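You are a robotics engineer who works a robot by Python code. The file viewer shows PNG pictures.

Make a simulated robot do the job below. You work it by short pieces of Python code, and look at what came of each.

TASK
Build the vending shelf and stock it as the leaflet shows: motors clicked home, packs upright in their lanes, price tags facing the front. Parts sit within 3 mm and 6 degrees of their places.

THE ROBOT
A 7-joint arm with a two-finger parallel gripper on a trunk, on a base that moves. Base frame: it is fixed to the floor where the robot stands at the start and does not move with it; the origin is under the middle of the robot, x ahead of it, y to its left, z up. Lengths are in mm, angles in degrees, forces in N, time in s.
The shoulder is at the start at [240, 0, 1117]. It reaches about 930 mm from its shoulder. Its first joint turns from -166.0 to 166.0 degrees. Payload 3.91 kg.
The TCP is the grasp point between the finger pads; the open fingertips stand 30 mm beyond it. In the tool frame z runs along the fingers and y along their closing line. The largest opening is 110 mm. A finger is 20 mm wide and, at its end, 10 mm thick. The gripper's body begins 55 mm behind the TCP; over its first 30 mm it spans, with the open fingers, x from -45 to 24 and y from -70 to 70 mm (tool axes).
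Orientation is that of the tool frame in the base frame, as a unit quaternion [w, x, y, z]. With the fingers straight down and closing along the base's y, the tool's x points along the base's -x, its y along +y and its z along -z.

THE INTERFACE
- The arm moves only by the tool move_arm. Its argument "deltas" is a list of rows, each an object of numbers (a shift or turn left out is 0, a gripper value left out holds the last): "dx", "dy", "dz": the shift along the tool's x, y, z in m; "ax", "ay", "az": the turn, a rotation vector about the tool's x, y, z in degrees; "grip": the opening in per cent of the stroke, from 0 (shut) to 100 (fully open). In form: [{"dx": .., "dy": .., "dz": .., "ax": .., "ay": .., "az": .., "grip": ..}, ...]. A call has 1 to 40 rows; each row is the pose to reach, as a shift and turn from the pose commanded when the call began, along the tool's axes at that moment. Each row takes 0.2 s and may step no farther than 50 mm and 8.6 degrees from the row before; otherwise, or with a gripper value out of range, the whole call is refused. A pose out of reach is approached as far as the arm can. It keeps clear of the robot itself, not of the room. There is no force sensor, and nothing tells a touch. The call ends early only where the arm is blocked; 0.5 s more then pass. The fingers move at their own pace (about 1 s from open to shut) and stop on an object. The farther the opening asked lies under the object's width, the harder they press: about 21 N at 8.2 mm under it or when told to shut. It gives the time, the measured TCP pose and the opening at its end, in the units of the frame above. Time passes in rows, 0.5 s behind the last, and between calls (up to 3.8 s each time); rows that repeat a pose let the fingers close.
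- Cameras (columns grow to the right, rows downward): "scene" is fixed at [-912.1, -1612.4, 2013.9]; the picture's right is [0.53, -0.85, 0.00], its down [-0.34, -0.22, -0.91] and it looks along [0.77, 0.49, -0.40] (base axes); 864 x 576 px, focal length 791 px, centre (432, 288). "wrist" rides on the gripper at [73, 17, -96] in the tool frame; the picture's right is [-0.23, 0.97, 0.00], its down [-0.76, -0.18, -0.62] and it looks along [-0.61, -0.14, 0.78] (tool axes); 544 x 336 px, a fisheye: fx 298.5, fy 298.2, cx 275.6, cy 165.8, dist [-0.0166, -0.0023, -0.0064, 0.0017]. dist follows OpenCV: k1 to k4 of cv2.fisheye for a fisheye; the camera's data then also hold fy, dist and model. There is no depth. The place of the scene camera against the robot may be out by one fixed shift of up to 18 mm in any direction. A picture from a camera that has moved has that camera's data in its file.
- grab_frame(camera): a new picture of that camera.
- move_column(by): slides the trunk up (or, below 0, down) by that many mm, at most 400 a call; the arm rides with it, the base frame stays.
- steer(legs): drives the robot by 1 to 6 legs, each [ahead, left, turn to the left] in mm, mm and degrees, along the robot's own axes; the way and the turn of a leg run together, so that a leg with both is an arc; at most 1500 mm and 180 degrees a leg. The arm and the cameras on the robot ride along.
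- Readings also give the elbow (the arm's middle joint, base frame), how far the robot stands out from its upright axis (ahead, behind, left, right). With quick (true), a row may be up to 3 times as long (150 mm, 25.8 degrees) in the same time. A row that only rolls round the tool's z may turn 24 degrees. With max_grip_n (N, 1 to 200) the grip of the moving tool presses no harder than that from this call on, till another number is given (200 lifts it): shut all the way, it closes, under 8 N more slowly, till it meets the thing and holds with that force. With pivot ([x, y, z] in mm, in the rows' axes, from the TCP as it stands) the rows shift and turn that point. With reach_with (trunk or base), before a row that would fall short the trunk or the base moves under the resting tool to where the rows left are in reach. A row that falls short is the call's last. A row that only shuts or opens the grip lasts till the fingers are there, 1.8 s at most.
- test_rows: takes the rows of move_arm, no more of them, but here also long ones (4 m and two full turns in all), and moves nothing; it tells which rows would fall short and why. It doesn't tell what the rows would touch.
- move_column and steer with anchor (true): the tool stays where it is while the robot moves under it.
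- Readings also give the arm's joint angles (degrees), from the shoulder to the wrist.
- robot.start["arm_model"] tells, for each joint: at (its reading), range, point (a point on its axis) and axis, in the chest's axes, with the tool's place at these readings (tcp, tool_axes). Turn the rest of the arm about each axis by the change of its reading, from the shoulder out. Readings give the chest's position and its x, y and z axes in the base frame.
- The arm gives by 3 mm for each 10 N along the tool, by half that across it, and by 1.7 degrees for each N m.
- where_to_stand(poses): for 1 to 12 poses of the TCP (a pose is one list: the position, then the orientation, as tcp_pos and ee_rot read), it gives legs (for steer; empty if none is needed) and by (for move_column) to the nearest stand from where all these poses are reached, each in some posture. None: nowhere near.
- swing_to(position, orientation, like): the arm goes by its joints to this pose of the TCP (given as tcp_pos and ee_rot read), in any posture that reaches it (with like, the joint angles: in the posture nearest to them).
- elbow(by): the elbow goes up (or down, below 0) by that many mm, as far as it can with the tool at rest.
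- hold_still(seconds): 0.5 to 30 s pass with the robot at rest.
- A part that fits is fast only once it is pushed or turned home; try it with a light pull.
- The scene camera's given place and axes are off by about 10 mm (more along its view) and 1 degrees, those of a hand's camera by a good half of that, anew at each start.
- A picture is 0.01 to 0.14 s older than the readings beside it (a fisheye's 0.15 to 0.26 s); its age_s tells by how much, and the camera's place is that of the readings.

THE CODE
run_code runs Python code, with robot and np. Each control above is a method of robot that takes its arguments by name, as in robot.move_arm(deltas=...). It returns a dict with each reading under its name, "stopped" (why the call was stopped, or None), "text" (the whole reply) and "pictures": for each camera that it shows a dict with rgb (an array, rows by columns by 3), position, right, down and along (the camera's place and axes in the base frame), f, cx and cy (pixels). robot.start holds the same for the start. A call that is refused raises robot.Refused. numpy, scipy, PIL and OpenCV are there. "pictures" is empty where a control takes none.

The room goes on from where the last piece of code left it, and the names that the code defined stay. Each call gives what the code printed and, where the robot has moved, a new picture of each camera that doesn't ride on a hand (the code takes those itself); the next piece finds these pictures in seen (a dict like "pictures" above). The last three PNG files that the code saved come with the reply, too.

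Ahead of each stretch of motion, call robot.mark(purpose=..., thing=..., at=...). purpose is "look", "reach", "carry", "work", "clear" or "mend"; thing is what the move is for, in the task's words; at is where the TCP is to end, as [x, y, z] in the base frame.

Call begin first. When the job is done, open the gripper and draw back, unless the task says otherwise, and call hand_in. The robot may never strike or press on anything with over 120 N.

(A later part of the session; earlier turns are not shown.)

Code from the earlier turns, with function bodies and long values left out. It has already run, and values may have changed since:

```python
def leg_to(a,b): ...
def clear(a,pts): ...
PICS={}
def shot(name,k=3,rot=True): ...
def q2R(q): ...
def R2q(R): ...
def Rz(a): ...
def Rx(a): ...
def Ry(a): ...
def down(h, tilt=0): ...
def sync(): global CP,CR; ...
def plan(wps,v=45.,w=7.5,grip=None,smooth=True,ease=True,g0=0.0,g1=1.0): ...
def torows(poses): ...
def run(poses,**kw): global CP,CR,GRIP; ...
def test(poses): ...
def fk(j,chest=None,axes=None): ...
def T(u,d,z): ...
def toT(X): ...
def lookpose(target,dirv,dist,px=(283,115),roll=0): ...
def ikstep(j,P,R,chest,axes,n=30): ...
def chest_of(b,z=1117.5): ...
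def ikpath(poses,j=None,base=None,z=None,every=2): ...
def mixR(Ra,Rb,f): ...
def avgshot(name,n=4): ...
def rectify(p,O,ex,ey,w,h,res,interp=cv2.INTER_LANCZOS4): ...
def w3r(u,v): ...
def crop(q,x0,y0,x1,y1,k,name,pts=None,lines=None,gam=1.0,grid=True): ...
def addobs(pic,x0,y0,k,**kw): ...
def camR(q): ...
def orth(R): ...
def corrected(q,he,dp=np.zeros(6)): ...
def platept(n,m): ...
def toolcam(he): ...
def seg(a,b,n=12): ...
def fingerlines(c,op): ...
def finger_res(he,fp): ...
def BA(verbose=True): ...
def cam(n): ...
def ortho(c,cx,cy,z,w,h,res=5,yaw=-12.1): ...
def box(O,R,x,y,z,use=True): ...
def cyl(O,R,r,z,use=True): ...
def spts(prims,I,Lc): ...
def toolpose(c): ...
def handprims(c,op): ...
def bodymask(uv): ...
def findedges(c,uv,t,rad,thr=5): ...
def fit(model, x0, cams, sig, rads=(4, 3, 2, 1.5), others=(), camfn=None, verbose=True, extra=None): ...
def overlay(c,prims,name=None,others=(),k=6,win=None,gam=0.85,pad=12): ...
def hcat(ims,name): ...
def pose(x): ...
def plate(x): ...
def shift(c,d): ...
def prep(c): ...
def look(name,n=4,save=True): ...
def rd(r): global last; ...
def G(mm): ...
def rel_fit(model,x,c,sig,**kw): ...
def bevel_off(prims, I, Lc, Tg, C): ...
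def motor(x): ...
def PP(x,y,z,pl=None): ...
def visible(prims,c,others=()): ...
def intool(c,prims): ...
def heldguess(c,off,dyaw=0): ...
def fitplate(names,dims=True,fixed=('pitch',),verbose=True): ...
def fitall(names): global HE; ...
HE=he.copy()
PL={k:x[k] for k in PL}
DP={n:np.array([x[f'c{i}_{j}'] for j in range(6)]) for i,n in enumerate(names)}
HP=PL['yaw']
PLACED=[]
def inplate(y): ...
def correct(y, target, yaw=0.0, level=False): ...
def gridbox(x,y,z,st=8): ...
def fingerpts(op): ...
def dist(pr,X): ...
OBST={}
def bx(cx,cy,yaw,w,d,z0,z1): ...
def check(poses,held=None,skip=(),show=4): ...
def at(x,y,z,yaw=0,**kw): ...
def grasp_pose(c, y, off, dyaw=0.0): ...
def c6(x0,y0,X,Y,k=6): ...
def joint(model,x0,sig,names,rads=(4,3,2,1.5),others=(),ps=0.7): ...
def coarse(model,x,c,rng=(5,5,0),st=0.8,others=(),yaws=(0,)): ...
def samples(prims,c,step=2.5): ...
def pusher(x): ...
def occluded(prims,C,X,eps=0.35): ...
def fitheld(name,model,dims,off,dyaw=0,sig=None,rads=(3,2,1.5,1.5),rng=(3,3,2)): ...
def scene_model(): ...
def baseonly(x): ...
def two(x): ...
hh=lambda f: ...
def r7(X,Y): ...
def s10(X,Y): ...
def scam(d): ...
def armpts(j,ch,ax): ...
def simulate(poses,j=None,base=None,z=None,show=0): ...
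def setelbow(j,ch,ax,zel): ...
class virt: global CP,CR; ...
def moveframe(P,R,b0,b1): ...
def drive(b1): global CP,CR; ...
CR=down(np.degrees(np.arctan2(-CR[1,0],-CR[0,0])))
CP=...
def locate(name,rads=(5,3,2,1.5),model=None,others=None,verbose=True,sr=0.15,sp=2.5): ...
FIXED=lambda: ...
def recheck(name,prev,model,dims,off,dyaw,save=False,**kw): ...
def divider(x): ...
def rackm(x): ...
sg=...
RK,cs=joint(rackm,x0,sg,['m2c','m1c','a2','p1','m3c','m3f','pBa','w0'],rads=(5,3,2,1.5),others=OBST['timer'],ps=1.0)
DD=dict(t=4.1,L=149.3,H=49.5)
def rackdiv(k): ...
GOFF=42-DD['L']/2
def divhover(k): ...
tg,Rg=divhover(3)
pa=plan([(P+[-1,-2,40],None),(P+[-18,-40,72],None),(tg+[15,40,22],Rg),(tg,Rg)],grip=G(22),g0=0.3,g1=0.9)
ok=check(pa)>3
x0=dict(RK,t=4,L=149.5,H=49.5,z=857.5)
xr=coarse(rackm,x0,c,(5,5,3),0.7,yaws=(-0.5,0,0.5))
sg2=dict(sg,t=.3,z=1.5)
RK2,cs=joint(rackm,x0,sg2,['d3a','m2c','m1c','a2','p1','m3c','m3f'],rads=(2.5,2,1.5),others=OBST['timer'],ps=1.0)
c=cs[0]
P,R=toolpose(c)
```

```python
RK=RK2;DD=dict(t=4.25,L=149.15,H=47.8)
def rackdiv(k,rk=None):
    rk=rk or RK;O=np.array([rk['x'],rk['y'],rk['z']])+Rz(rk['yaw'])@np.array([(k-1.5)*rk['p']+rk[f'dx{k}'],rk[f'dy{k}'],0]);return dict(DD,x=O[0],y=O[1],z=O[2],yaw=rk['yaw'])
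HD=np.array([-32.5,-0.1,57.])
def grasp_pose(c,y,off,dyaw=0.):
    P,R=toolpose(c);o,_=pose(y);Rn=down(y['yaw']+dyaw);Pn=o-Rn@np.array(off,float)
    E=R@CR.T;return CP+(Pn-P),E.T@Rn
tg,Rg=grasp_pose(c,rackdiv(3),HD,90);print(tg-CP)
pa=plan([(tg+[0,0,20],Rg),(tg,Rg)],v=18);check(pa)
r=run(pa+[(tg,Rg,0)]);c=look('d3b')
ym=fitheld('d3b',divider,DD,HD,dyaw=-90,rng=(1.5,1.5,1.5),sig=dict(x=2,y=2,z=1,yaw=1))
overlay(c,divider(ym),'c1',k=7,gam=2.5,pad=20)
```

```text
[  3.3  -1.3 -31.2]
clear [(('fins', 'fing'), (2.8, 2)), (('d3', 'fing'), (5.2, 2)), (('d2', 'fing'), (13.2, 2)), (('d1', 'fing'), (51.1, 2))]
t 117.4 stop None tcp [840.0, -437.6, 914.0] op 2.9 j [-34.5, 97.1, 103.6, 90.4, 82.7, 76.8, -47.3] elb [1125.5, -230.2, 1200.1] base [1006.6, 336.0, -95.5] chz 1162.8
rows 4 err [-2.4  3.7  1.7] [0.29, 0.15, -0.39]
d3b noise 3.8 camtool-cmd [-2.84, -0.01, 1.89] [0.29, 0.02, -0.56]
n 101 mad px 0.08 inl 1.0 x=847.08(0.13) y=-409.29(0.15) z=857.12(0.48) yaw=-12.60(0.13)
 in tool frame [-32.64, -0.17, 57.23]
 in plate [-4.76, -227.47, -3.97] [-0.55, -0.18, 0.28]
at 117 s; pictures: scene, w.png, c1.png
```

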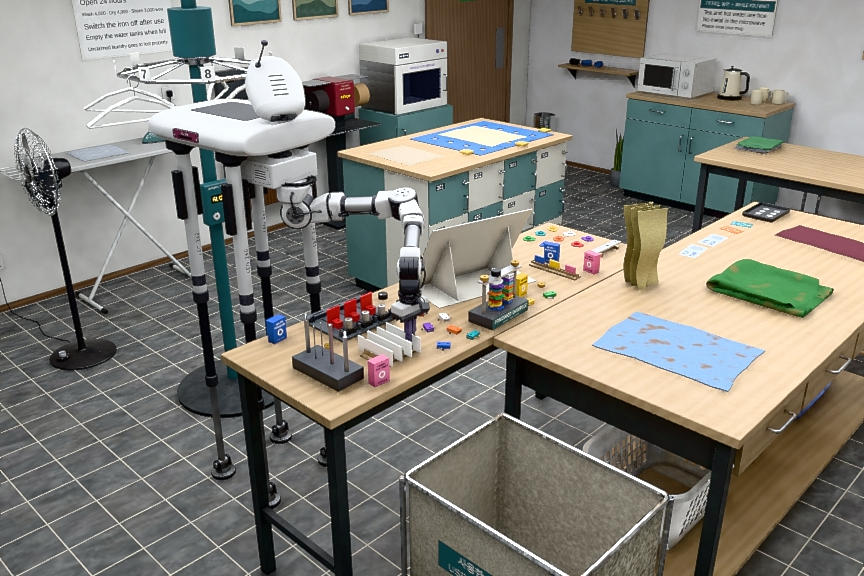

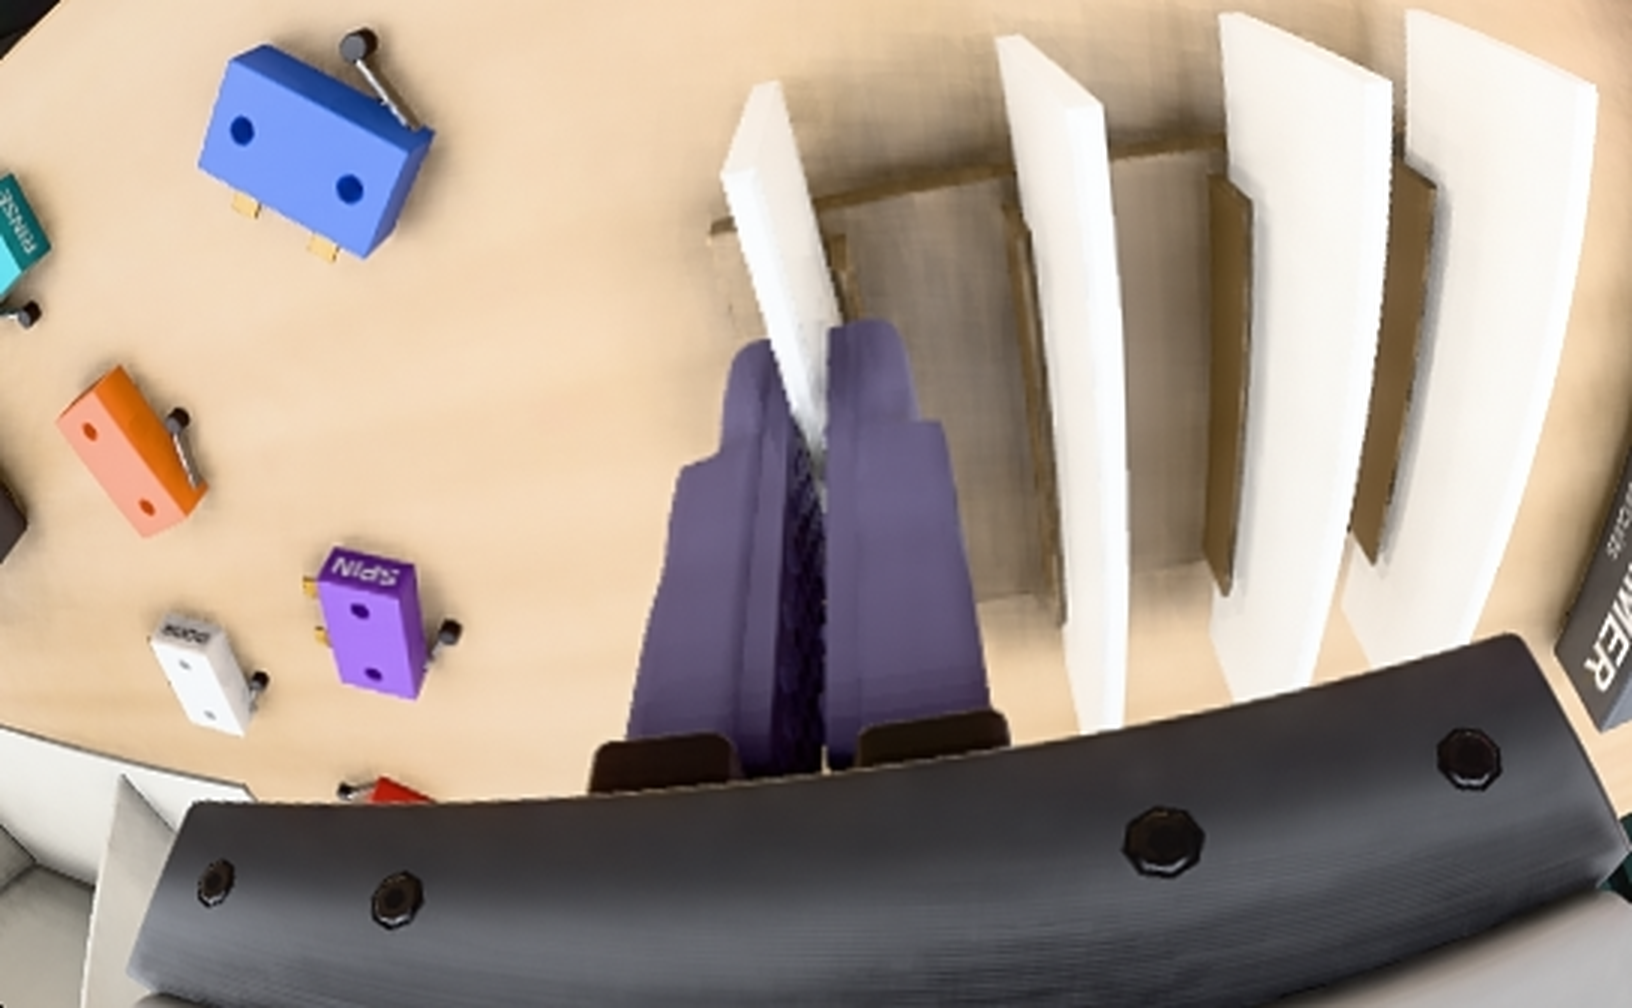

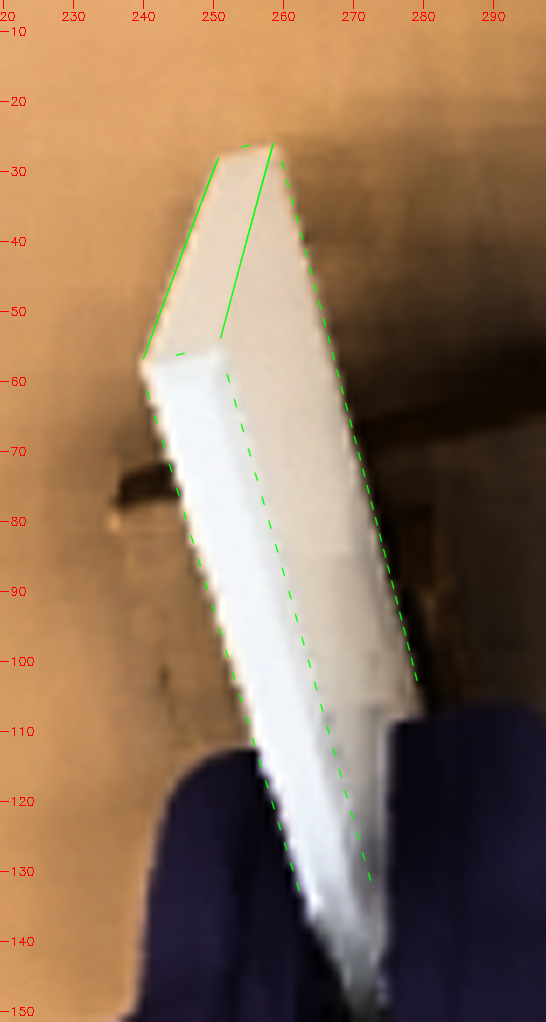

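```python
OFF=np.array([1.8,-1.9,3.5]);YOFF=-0.4;DY=15.2
def held_of(c,y):
    P,R=toolpose(c);o,r=pose(y);return R.T@(o-P),R.T@r
def cmd_for(hp,hr,target,yaw=0.):
    R=Rz(HP+yaw)@hr.T;h=np.degrees(np.arctan2(-R[1,0],-R[0,0]));R=down(h)
    return PP(*target)-R@hp-OFF,down(h-YOFF)
def carry_div(k,slot,name,prev,ym,c):
    OBST.pop(f'd{k}',None);hp,hr=held_of(c,ym);tg,Rg=cmd_for(hp,hr,(slot,DY,29));P=CP.copy()
    top=tg[2]+44;mid=P+(tg-P)*0.35;mid[2]=top+2
    pa=plan([(P+[0,0,30],None),(mid,mixR(CR,Rg,0.5)),(np.r_[tg[:2]+(P-tg)[:2]*0.04,top],Rg),(tg+[0,0,28],Rg),(tg,Rg)],v=40)
    d=check(pa,PICS[prev]['held'],skip=('fins',));simulate(pa)
    return pa,tg,d
pa,tg,d=carry_div(3,105,'d3c','d3b',ym,c)
if d>2.5:
    robot.mark(purpose='carry',thing='first divider',at=(tg-[0,0,29]).round().tolist())
    r=run(pa);c,ym=recheck('d3c','d3b',divider,DD,(-32.6,-0.17,57.2),-90,save=True,rng=None,sig=dict(x=2,y=2,z=1,yaw=1))
    overlay(c,FIXED()+divider(ym),'c1',k=4,win=(130,0,544,260),others=sum(PLACED[3:],[]))
```

```text
clear [(('puL', 'held'), (0.5, 8)), (('shelf', 'held'), (2.8, 9)), (('motL', 'held'), (13.3, 9)), (('d2', 'fing'), (23.2, 0))]
arm clear (58, 'leaflet', 0) err 0.0 jmin [-76.5  98.4  91.6  90.1  77.6  73.1 -54.6] jmax [-34.8 107.3 102.4 138.   86.1  80.  -47. ]
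at 117 s; pictures: none, as the robot has not moved
```

```python
_check0=check
def check(poses,held=None,skip=(),show=4,off=None):
    o=OFF if off is None else off
    with virt(CP+o,CR): return _check0([(P+o,R,g) for P,R,g in poses],held,skip,show)
def carry_div(k,slot,prev,ym,c):
    OBST.pop(f'd{k}',None);hp,hr=held_of(c,ym);tg,Rg=cmd_for(hp,hr,(slot,DY,29));P=CP.copy();ey=Rz(HP)[:,1]
    top=tg[2]+46;mid=P+(tg-ey*50-P)*0.35;mid[2]=top
    pa=plan([(P+[0,0,30],None),(mid,mixR(CR,Rg,0.5)),(np.r_[(tg-ey*45)[:2],top],Rg),(tg-ey*8+[0,0,24],Rg),(tg,Rg)],v=36)
    d=check(pa,PICS[prev]['held'],skip=('fins',));simulate(pa)
    return pa,tg,d
pa,tg,d=carry_div(3,105,'d3b',ym,c)
if d>4:
    robot.mark(purpose='carry',thing='first divider',at=(tg-[0,0,29]).round().tolist())
    r=run(pa);c,ym=recheck('d3c','d3b',divider,DD,(-32.6,-0.17,57.2),-90,save=True,rng=None,sig=dict(x=2,y=2,z=1,yaw=1))
    c2=dict(c);c2['held']=None;overlay(c2,FIXED()+divider(ym),'c1',k=4,win=(130,0,544,260),others=sum(PLACED[3:],[]))
```

```text
clear [(('shelf', 'held'), (6.3, 10)), (('puL', 'held'), (7.8, 9)), (('motL', 'held'), (17.1, 10)), (('motL', 'fing'), (25.0, 10))]
arm clear (57, 'leaflet', 0) err 0.0 jmin [-75.8  98.3  92.6  90.1  77.6  73.1 -54.6] jmax [-34.8 106.8 102.5 137.9  86.1  80.3 -47.1]
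t 120.0 stop None tcp [997.4, -222.0, 945.0] op 2.9 j [-76.1, 103.7, 98.2, 138.5, 86.7, 74.2, -54.5] elb [1302.3, -52.8, 1240.8] base [1006.6, 336.0, -95.5] chz 1164.9
rows 11 err [1.1 2.9 1.2] [0.02, 0.16, -0.36]
d3c noise 4.5 camtool-cmd [-1.46, -0.42, 0.46] [0.22, 0.14, -0.43]
n 775 mad px 0.19 inl 0.94 c0=4.25(0.08) c1=-0.53(0.05) c2=3.40(0.10) c3=-0.22(0.02) c4=0.08(0.02) c5=0.25(0.02)
 tool-cmd [2.4, -1.14, 3.58] [0.0, 0.21, -0.19]
n 130 mad px 0.14 inl 0.98 x=1005.54(0.13) y=-194.09(0.15) z=889.75(0.48) yaw=-12.08(0.13)
 in tool frame [-32.68, -0.37, 57.62]
 in plate [105.29, 16.07, 28.66] [-0.03, 0.21, -0.04]
at 120 s; pictures: scene, w.png, c1.png
```

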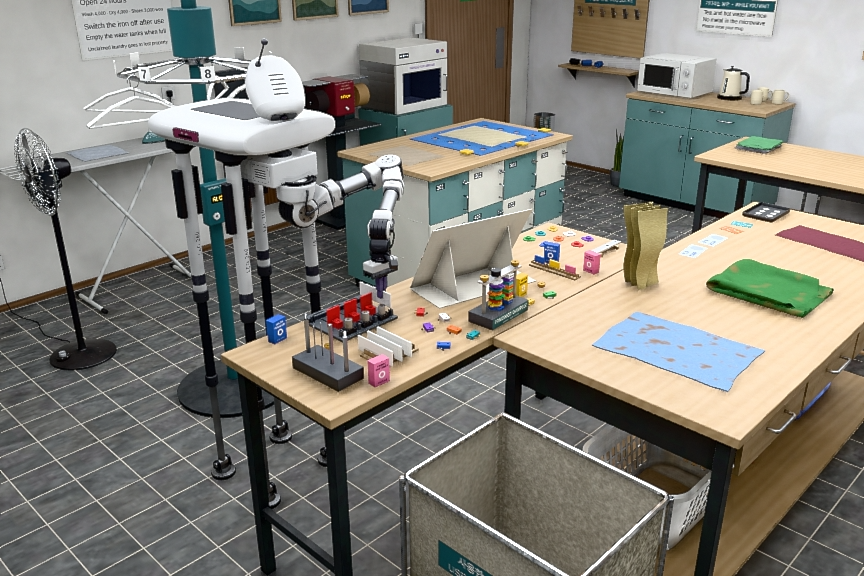

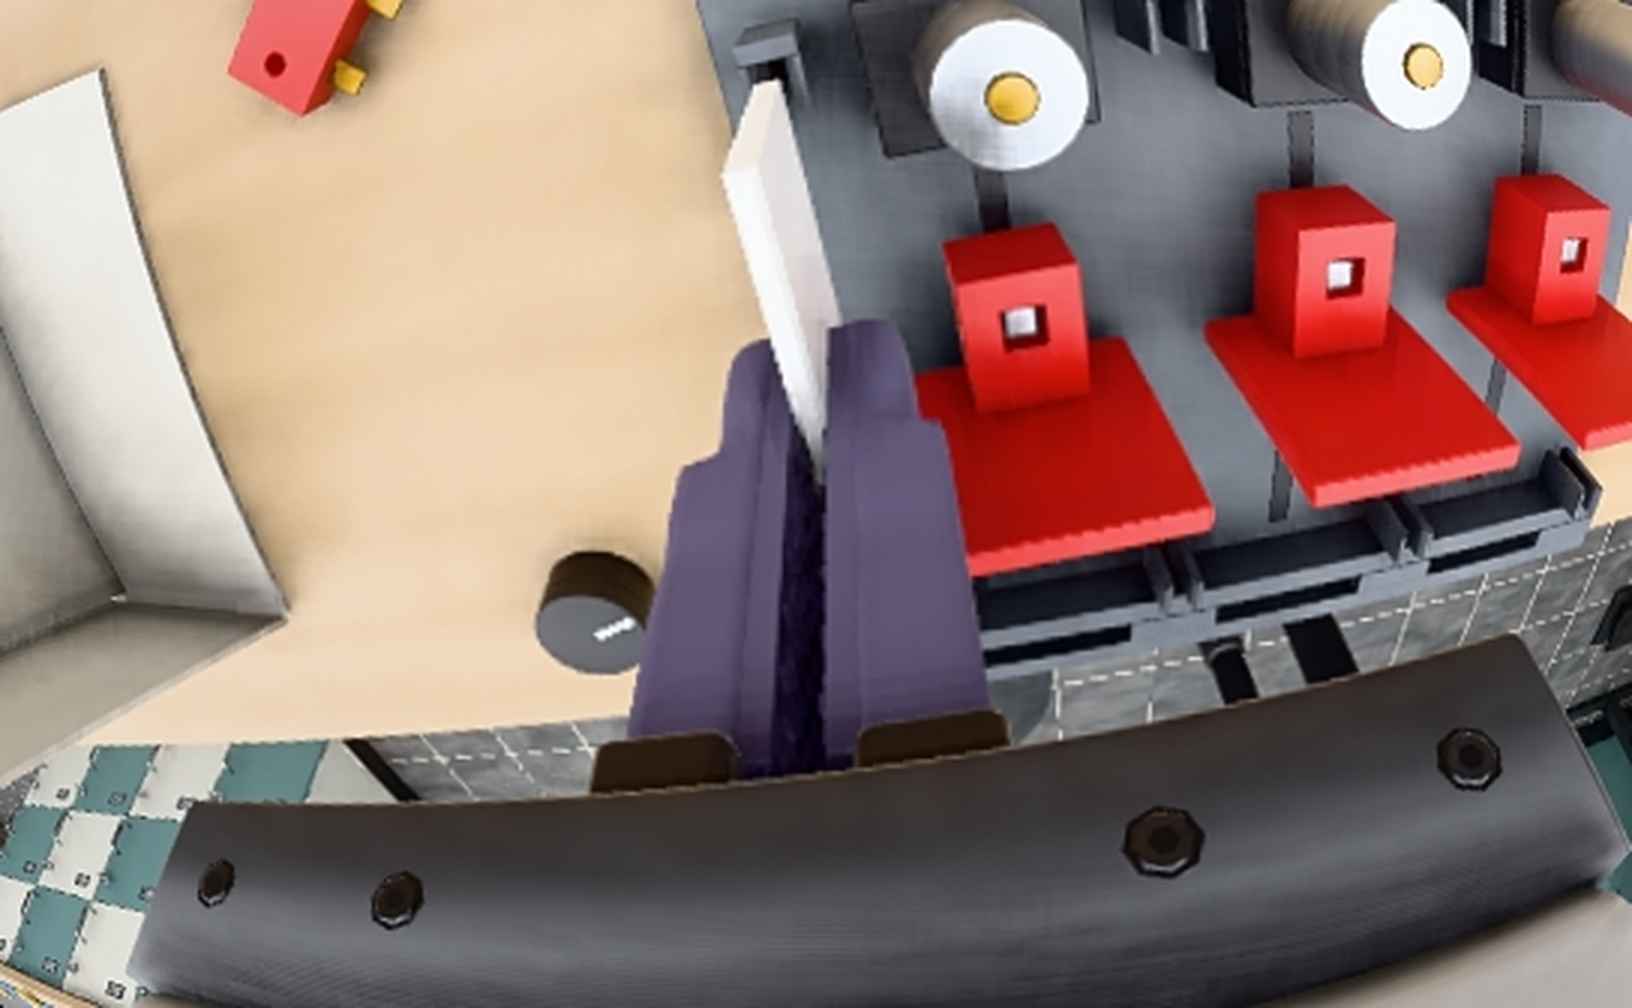

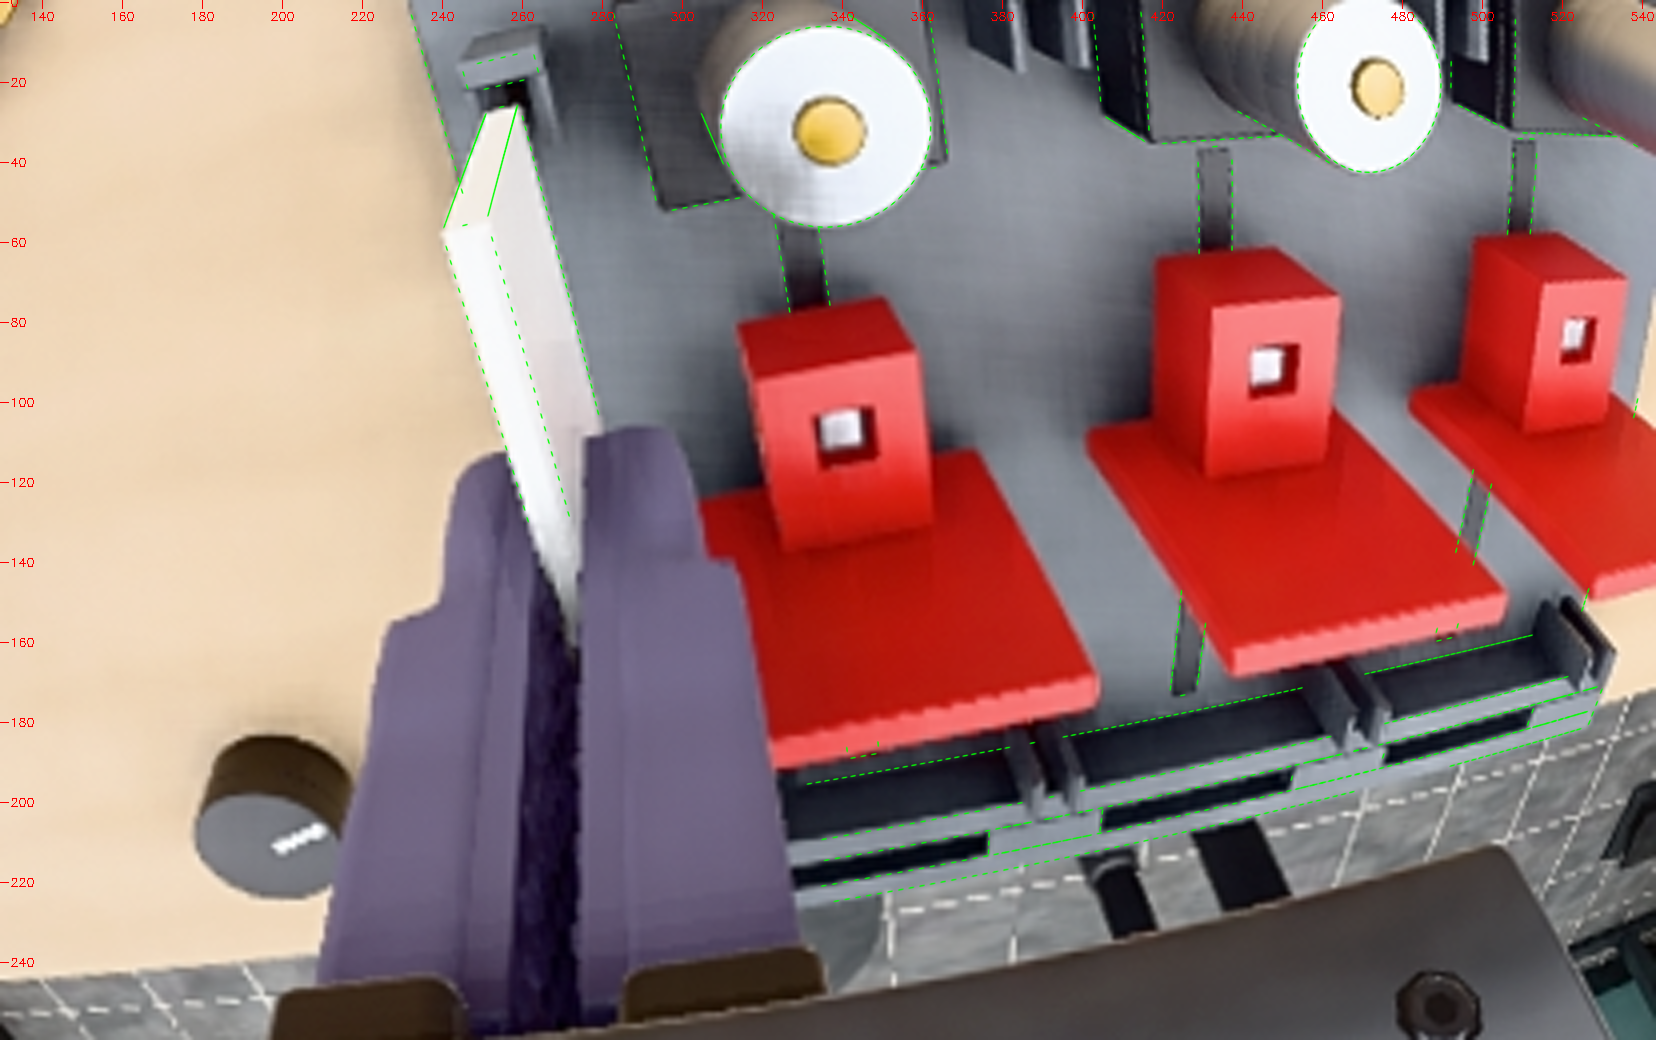

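```python
DS=dict(x=2,y=2,z=1,yaw=1)
def insert_div(ym,slot,thing):
    ey=Rz(HP)[:,1];P,R=correct(ym,(slot,14.8,0));z=np.array([0,0,1.])
    robot.mark(purpose='work',thing=thing,at=P.round().tolist())
    return run([(P+ey*1.3+z*25,R,None),(P+ey*1.3+z*21,R,None),(P+ey*0.3+z*18.5,R,None),(P+z*16,R,None),(P+z*12.5,R,None),(P+z*9,R,None)])
r=insert_div(ym,105,'first divider')
c,ym=recheck('d3d','d3c',divider,DD,(-32.6,-0.3,57.4),-90,rng=None,sig=dict(DS,rx=1))
```

```text
t 121.5 stop None tcp [994.4, -225.3, 926.3] op 2.9 j [-74.8, 102.3, 101.6, 137.9, 90.0, 73.1, -55.3] elb [1301.3, -58.6, 1234.3] base [1006.6, 336.0, -95.5] chz 1164.8
rows 6 err [-1.3  0.7  2.1] [0.0, 0.0, -0.39]
d3d noise 3.8 camtool-cmd [-1.32, -2.43, 1.06] [0.14, 0.25, -0.55]
n 603 mad px 0.19 inl 0.91 c0=3.52(0.06) c1=1.34(0.05) c2=1.74(0.07) c3=-0.13(0.02) c4=-0.05(0.03) c5=0.24(0.02)
 tool-cmd [2.01, -1.15, 2.68] [0.01, 0.2, -0.31]
n 134 mad px 0.21 inl 0.94 x=1004.73(0.14) y=-195.84(0.24) z=870.31(0.55) yaw=-12.61(0.14) rx=-0.20(0.28)
 in tool frame [-32.14, -0.53, 56.5]
 in plate [104.86, 14.18, 9.22] [-0.56, 0.2, -0.2]
at 122 s; pictures: scene
```

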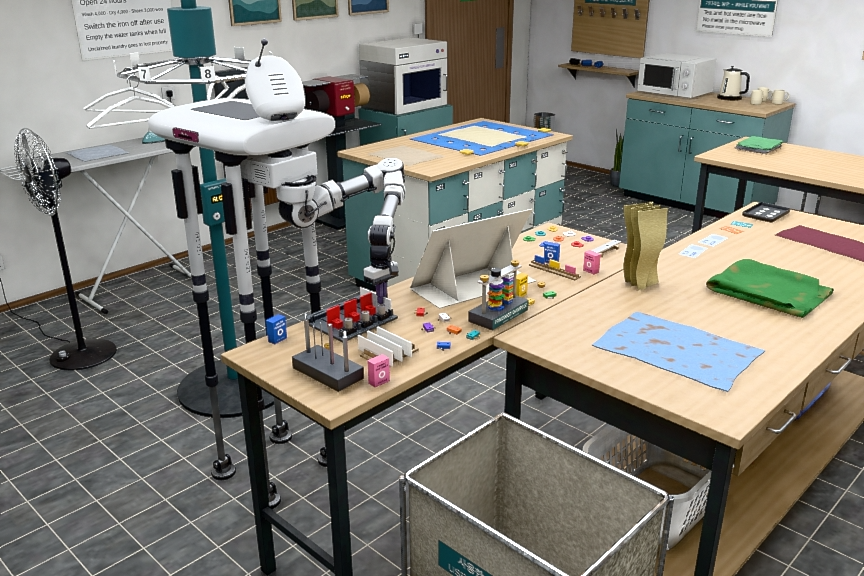

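```python
P=CP.copy()+Rz(HP)[:,1]*0.4;R=CR.copy()
r=run([(P-[0,0,d],R,None) for d in(5,9,12)])
c,ym=recheck('d3e','d3c',divider,DD,(-32.6,-0.3,57.),-90,rng=None,sig=dict(DS,rx=1))
if inplate(ym)[0][2]<2:
    robot.mark(purpose='clear',thing='first divider',at=CP.round().tolist())
    r=run([(CP+[0,0,2],R,G(20))])
    look('d3f');c=locate('d3f',model=FIXED(),others=sum(PLACED[3:],[])+divider(at(105,DY,0,**DD)))
    yy=fit(divider,at(105,DY,0,**DD,rx=0,ry=0),[c],dict(x=1,y=1,z=1,yaw=.5,rx=1,ry=2),rads=(3,2,1.5),others=FIXED()[1:]);print(inplate(yy))
```

```text
t 122.3 stop None tcp [995.9, -225.3, 919.0] op 2.9 j [-74.3, 101.8, 102.8, 137.5, 91.1, 72.7, -55.5] elb [1299.4, -65.3, 1229.6] base [1006.6, 336.0, -95.5] chz 1166.2
rows 3 err [0.1 0.3 6.8] [0.09, 0.07, -0.39]
d3e noise 5.9 camtool-cmd [-1.16, -1.17, 6.07] [0.12, 0.02, -0.43]
n 556 mad px 0.19 inl 0.88 c0=3.52(0.06) c1=-0.52(0.05) c2=0.44(0.07) c3=-0.03(0.02) c4=0.13(0.03) c5=0.14(0.02)
 tool-cmd [2.01, -1.65, 6.41] [0.1, 0.15, -0.29]
n 125 mad px 0.28 inl 0.85 x=1004.74(0.15) y=-196.15(0.25) z=863.24(0.64) yaw=-12.72(0.14) rx=-0.08(0.30)
 in tool frame [-31.85, -0.47, 55.35]
 in plate [104.93, 13.89, 2.15] [-0.67, 0.17, -0.08]
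at 122 s; pictures: scene
```

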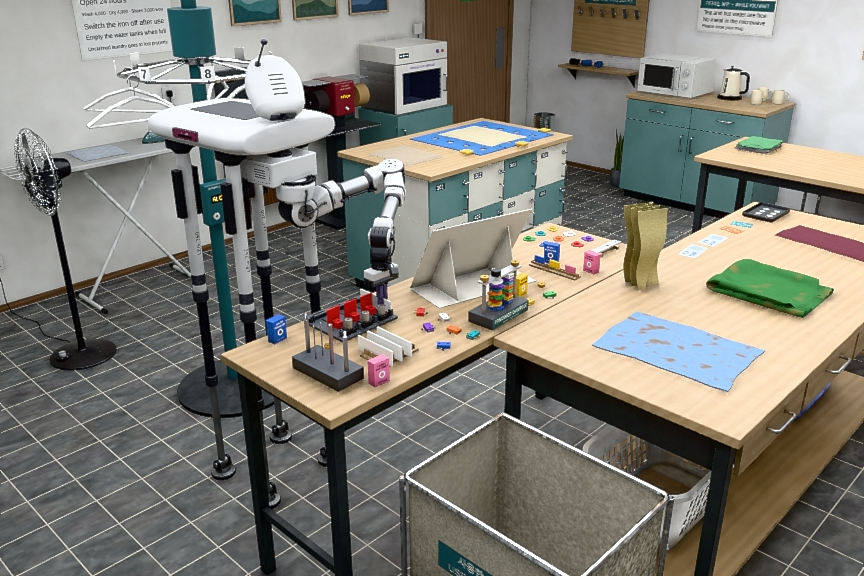

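```python
def fitheld(name,model,dims,off,dyaw=0,sig=None,rads=(3,2,1.5,1.5),rng=(3,3,2),others=None):
    q=dict(PICS[name]);q['held']=None;c=prep(corrected(q,HE,DP.get(name,np.zeros(6))))
    oth=(plate(PL)[1:]+sum(PLACED,[])) if others is None else others
    x=dict(dims,**heldguess(c,off,dyaw))
    if rng: x=coarse(model,x,c,rng,0.5,others=oth)
    y=rel_fit(model,x,c,sig or dict(x=2,y=2,z=2,yaw=1),rads=rads,others=oth)
    PICS[name]['held']=intool(c,model(y));p,e=inplate(y);print(' in plate',p.round(2).tolist(),e.round(2).tolist());return y
ym=fitheld('d3e',divider,DD,(-32.6,-0.3,57.3),-90,rng=None,sig=dict(DS,rx=1))
c2=dict(c);c2['held']=None
a=overlay(c2,FIXED()+divider(ym),None,k=7,win=(215,0,320,170),others=sum(PLACED[3:],[]),gam=1.3)
b=crop(PICS['d3c'],215,0,320,170,7,None,gam=1.3);hcat([a,b],'c1')
```

```text
n 103 mad px 0.25 inl 0.98 x=1004.69(0.14) y=-196.19(0.37) z=862.33(0.66) yaw=-12.57(0.17) rx=-0.49(0.41)
 in tool frame [-31.79, -0.43, 56.27]
 in plate [104.89, 13.84, 1.24] [-0.52, 0.17, -0.49]
at 122 s; pictures: c1.png
```

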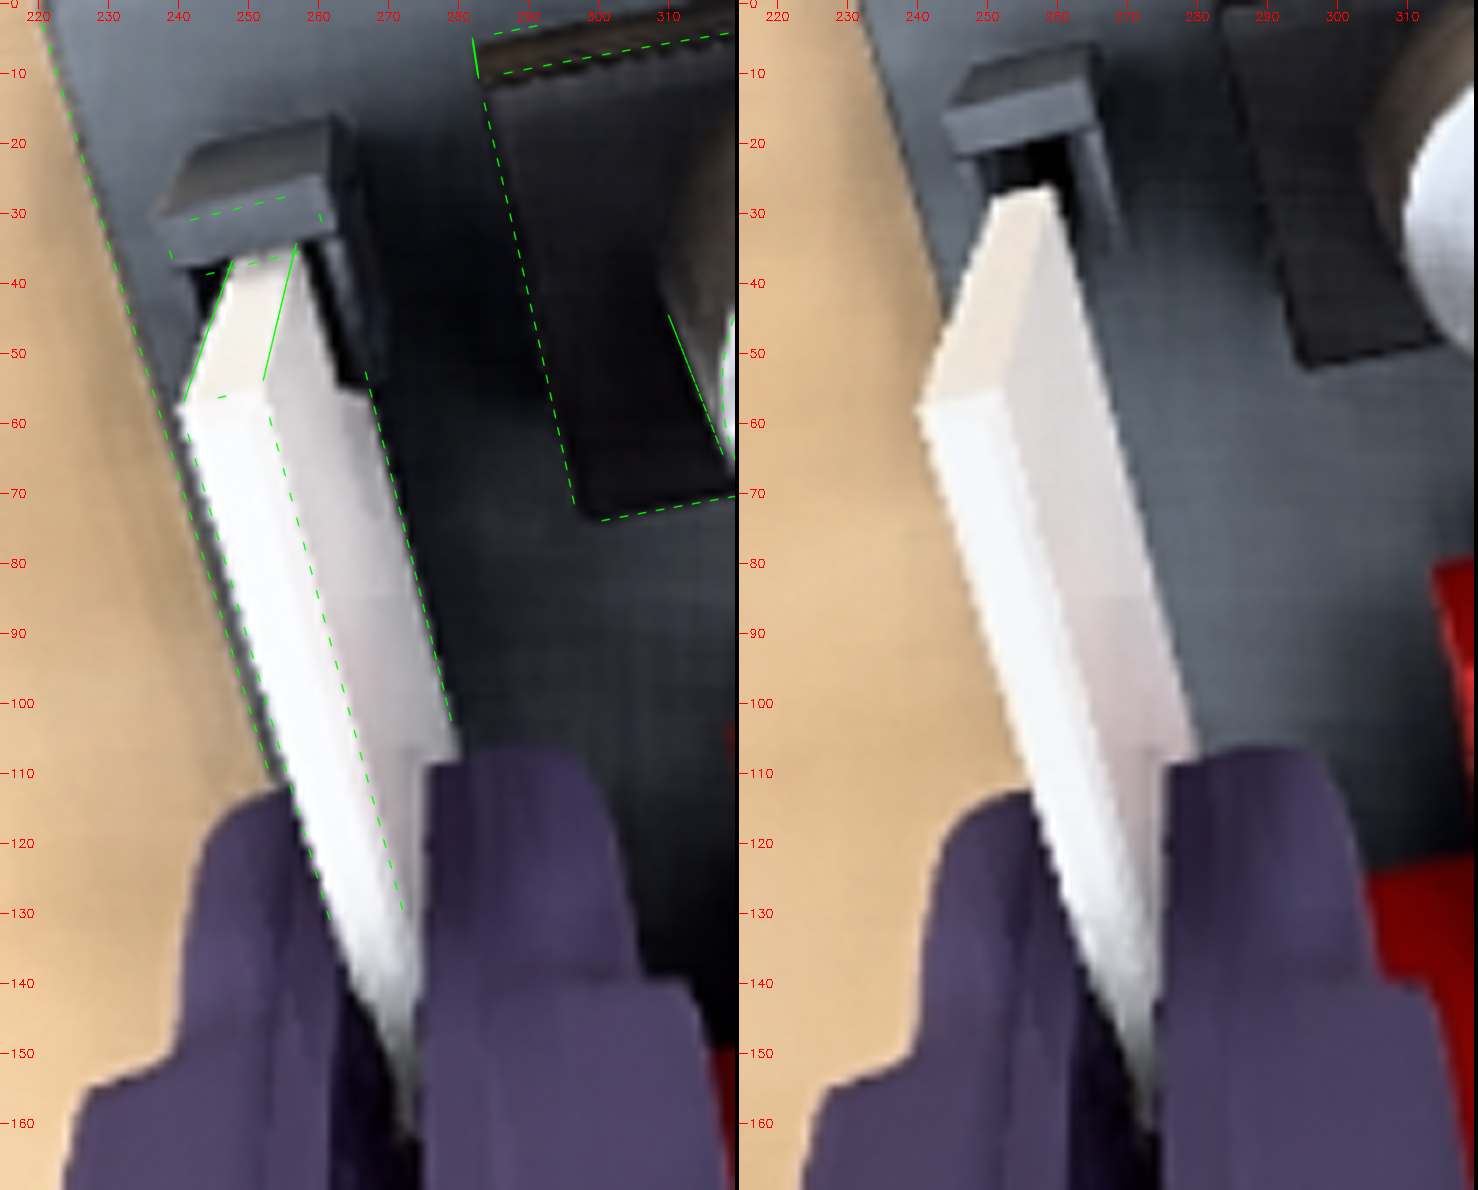

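```python
PL['cb']=60.5;PL['cw']=64.2
def release_div(slot,thing):
    robot.mark(purpose='clear',thing=thing,at=CP.round().tolist())
    r=run([(CP+[0,0,2],CR.copy(),G(20))])
    PLACED.append(divider(at(slot,15,0,**DD)));OBST[f'div{slot}']=PLACED[-1]
OFFR=np.array([-2.2,1.1,3.])
def goto_div(k,thing,name):
    global OFFR
    d=rackdiv(k);o,R=pose(d);tg=o+R@np.array([0,GOFF,DD['H']+37])-OFFR;Rg=down(d['yaw']+90+0.4);P=CP.copy();ey=Rz(HP)[:,1]
    pa=plan([(P+[0,0,30]-ey*6,None),(P+[0,0,52]+(tg-P)*[.25,.25,0],None),(tg+ey*30+[0,0,14],Rg),(tg,Rg)],v=42)
    ok=check(pa,skip=('fins',))>3;simulate(pa)
    if not ok: return None,None
    robot.mark(purpose='reach',thing=thing,at=(tg-[0,0,30]).round().tolist())
    r=run(pa);c=look(name)
    mod=lambda x:rackm(x)[:k+1]+rackm(x)[4:]
    xr=coarse(mod,RK,c,(5,5,3),0.7,yaws=(-0.5,0,0.5))
    xr=fit(mod,xr,[c],dict(x=2,y=2,z=2,yaw=1,**{f'dx{k}':.3,f'dy{k}':.5,f'ry{k}':.3}),rads=(2.5,2,1.5),others=OBST['timer'])
    print({q:round(xr[q]-RK[q],1) for q in('x','y','z','yaw')})
    tg,Rg=grasp_pose(c,rackdiv(k,xr),HD,90);print('move',tg-CP)
    overlay(c,mod(xr),'c1',k=4,gam=2.5)
    return tg,Rg
release_div(105,'first divider')
tg,Rg=goto_div(2,'second divider','d2a')
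```

```text
t 123.3 stop None tcp [996.3, -224.0, 914.8] op 20.1 j [-74.3, 101.6, 103.4, 137.6, 91.8, 72.5, -55.7] elb [1298.4, -63.7, 1226.7] base [1006.6, 336.0, -95.5] chz 1164.5
rows 1 err [0.5 1.6 0.6] [0.09, 0.07, -0.39]
clear [(('div105', 'fing'), (7.3, 0)), (('d2', 'fing'), (7.4, 8)), (('motL', 'fing'), (10.6, 1)), (('puL', 'fing'), (12.0, 0))]
arm clear (59, 'leaflet', 8) err 0.0 jmin [-74.6  97.9  95.8  89.5  81.3  73.7 -58.7] jmax [-30.9 104.1 100.9 137.3  88.4  79.5 -50.6]
t 125.6 stop None tcp [803.6, -429.9, 939.7] op 20.1 j [-31.1, 98.1, 101.0, 90.2, 81.3, 79.0, -50.5] elb [1103.9, -241.7, 1209.4] base [1006.6, 336.0, -95.5] chz 1164.5
rows 9 err [-1.7  3.5 -0.4] [0.43, 0.2, -0.53]
d2a noise 3.7 camtool-cmd [-2.87, 1.32, 0.44] [0.31, 0.2, -0.61]
n 411 mad px 0.09 inl 0.98 x=790.51(0.03) y=-397.60(0.07) z=857.23(0.11) yaw=-12.66(0.02) dx2=0.25(0.07) dy2=-0.00(0.10) ry2=-0.27(0.07)
{'x': -1.2, 'y': -1.3, 'z': -1.1, 'yaw': -0.1}
move [ -0.4  -1.5 -26.3]
at 126 s; pictures: scene, w.png, c1.png
```

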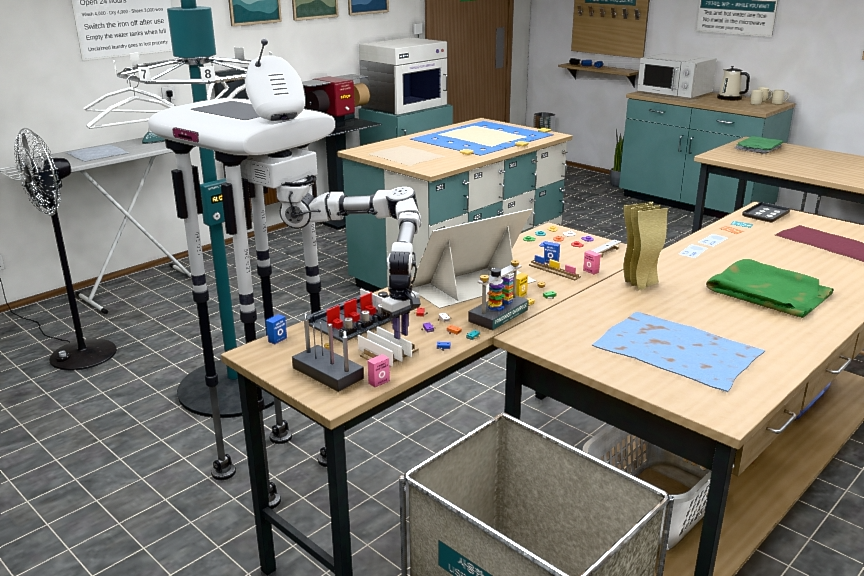

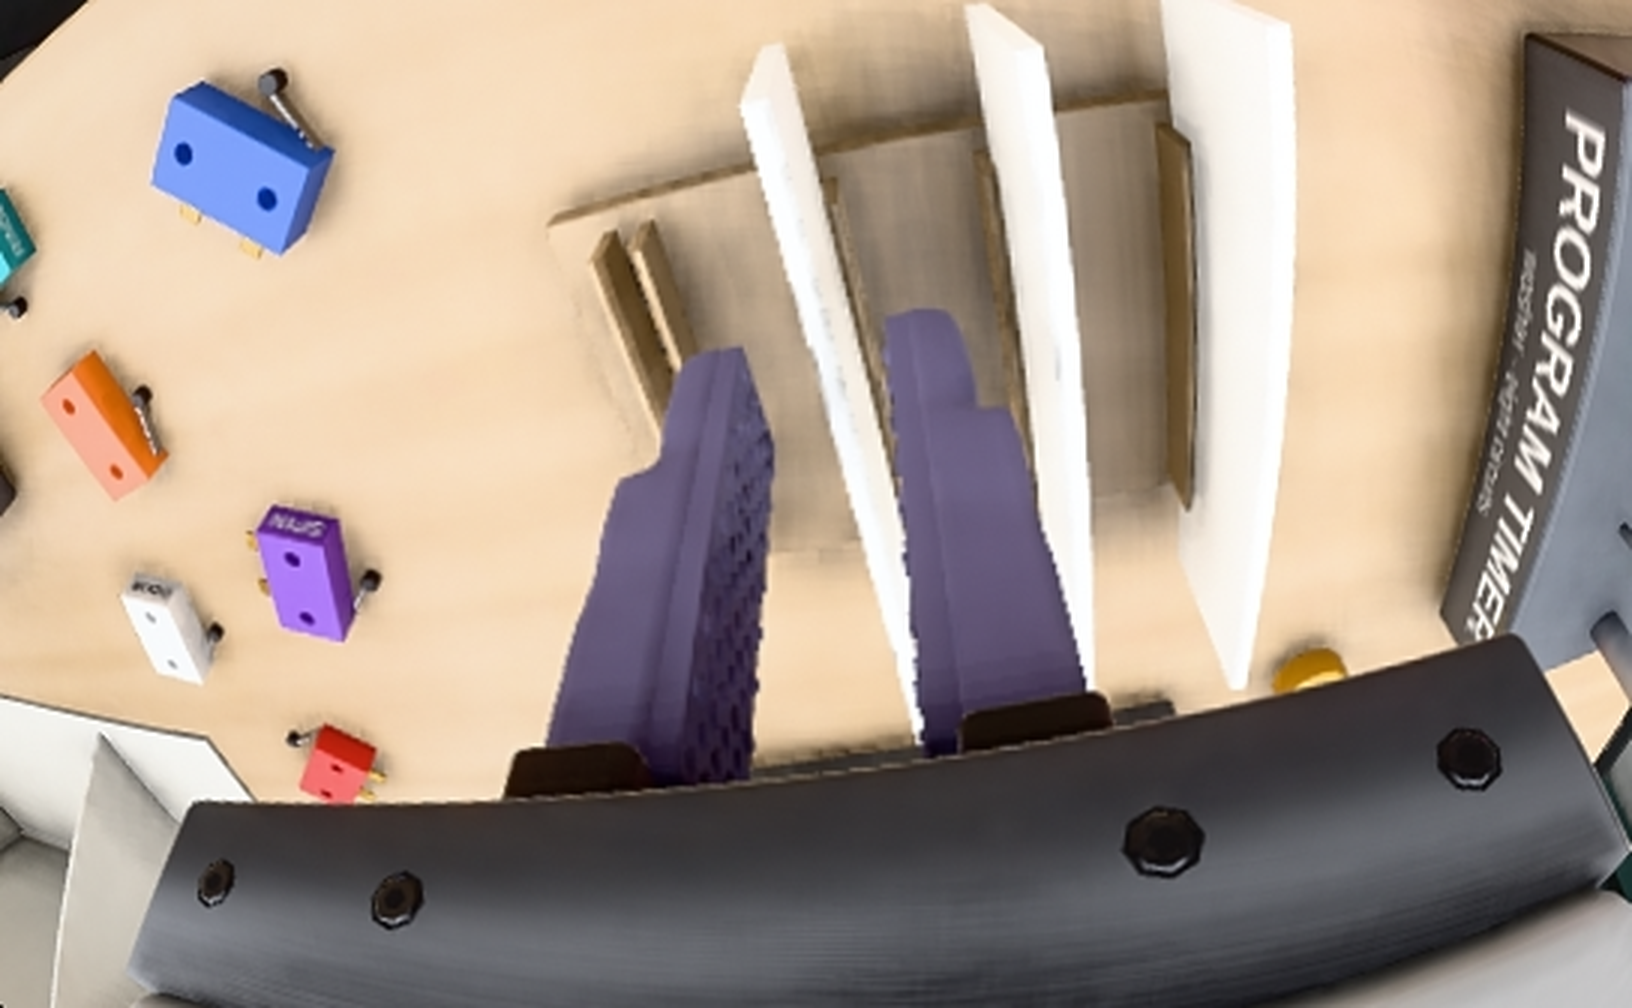

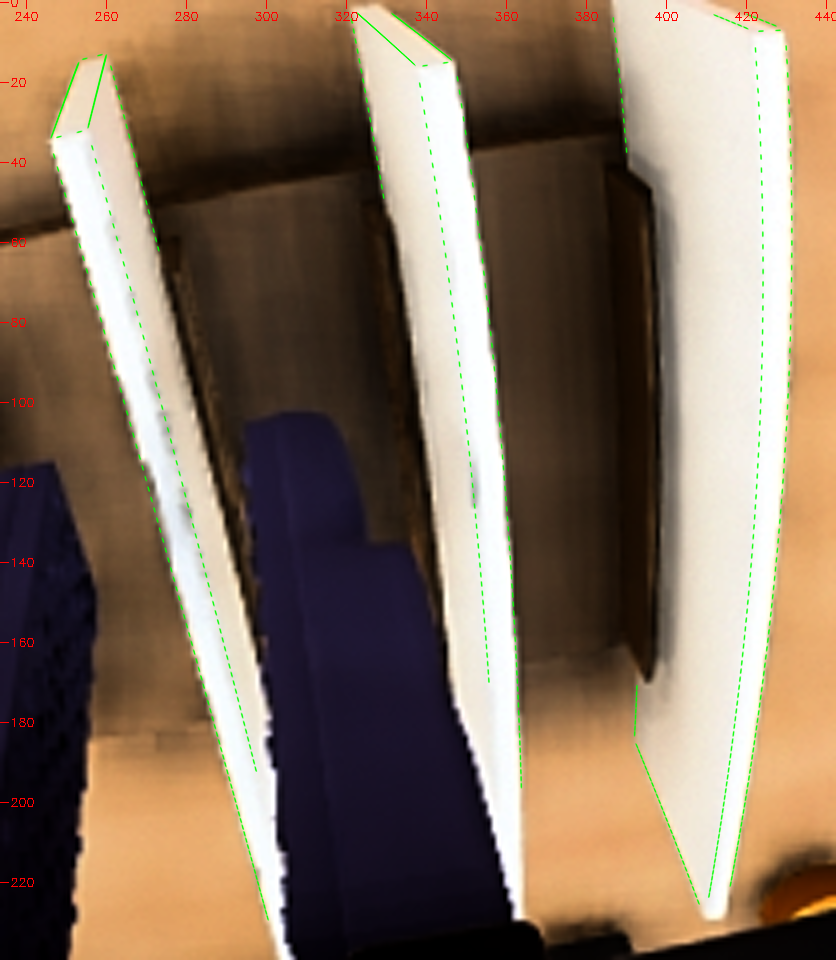

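```python
OFF=np.array([2.2,-1.3,3.4]);YOFF=-0.25;DY=15.8
def pick_carry_div(k,slot,tg,Rg,thing):
    r=run(plan([(tg,Rg)],v=16)+[(tg,Rg,0)]);c=look(f'd{k}b',save=False)
    ym=fitheld(f'd{k}b',divider,DD,HD,dyaw=-90,rng=(1.5,1.5,1.5),sig=DS,others=rackm(RK)[4:])
    pa,tg,d=carry_div(k,slot,f'd{k}b',ym,c)
    if d<4 or not 2<r['opening']<5: return None,None
    robot.mark(purpose='carry',thing=thing,at=(tg-[0,0,29]).round().tolist())
    hp,_=held_of(c,ym)
    r=run(pa);c,ym=recheck(f'd{k}c',f'd{k}b',divider,DD,hp,-90,save=False,rng=None,sig=DS)
    c2=dict(c);c2['held']=None;overlay(c2,FIXED()+divider(ym),'c1',k=3,win=(0,0,544,280),others=sum(PLACED[3:],[]))
    return c,ym
c,ym=pick_carry_div(2,35,tg,Rg,'second divider')
```

```text
t 127.7 stop None tcp [802.6, -431.8, 914.5] op 2.8 j [-30.3, 96.4, 103.2, 89.8, 83.7, 77.0, -51.1] elb [1100.7, -243.4, 1192.2] base [1006.6, 336.0, -95.5] chz 1164.5
rows 4 err [-2.3  3.   0.7] [0.12, -0.1, -0.45]
d2b noise 7.0 camtool-cmd [-4.22, 1.25, 0.38] [0.14, -0.11, -0.58]
n 94 mad px 0.09 inl 0.98 x=808.38(0.23) y=-401.09(0.16) z=856.83(0.55) yaw=-12.51(0.19)
 in tool frame [-33.48, -0.08, 57.29]
 in plate [-44.31, -227.53, -4.26] [-0.46, -0.34, -0.1]
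clear [(('shelf', 'held'), (6.3, 10)), (('puM', 'held'), (7.7, 10)), (('puL', 'held'), (8.1, 9)), (('motL', 'held'), (16.8, 10))]
arm clear (57, 'leaflet', 0) err 0.0 jmin [-64.   97.6  92.4  89.2  78.3  73.3 -68.1] jmax [-30.5 106.4 102.1 139.6  86.8  80.8 -50.8]
t 130.3 stop None tcp [926.3, -208.2, 946.6] op 2.8 j [-64.1, 104.0, 98.0, 140.2, 87.1, 74.1, -67.8] elb [1260.5, -115.6, 1248.7] base [1006.6, 336.0, -95.5] chz 1166.1
rows 11 err [-1.1  2.9  2.6] [-0.16, 0.02, -0.84]
d2c noise 4.1 camtool-cmd [-2.45, 0.27, 2.79] [-0.15, 0.08, -0.84]
n 863 mad px 0.21 inl 0.88 c0=5.30(0.09) c1=-1.68(0.05) c2=3.21(0.06) c3=-0.04(0.02) c4=0.02(0.03) c5=0.29(0.02)
 tool-cmd [2.49, -1.32, 5.95] [-0.2, 0.11, -0.54]
n 139 mad px 0.18 inl 0.96 x=937.36(0.14) y=-180.11(0.16) z=892.34(0.49) yaw=-12.73(0.13)
 in tool frame [-33.35, -0.37, 57.46]
 in plate [35.69, 15.5, 31.25] [-0.68, 0.06, -0.21]
at 130 s; pictures: scene, c1.png
```

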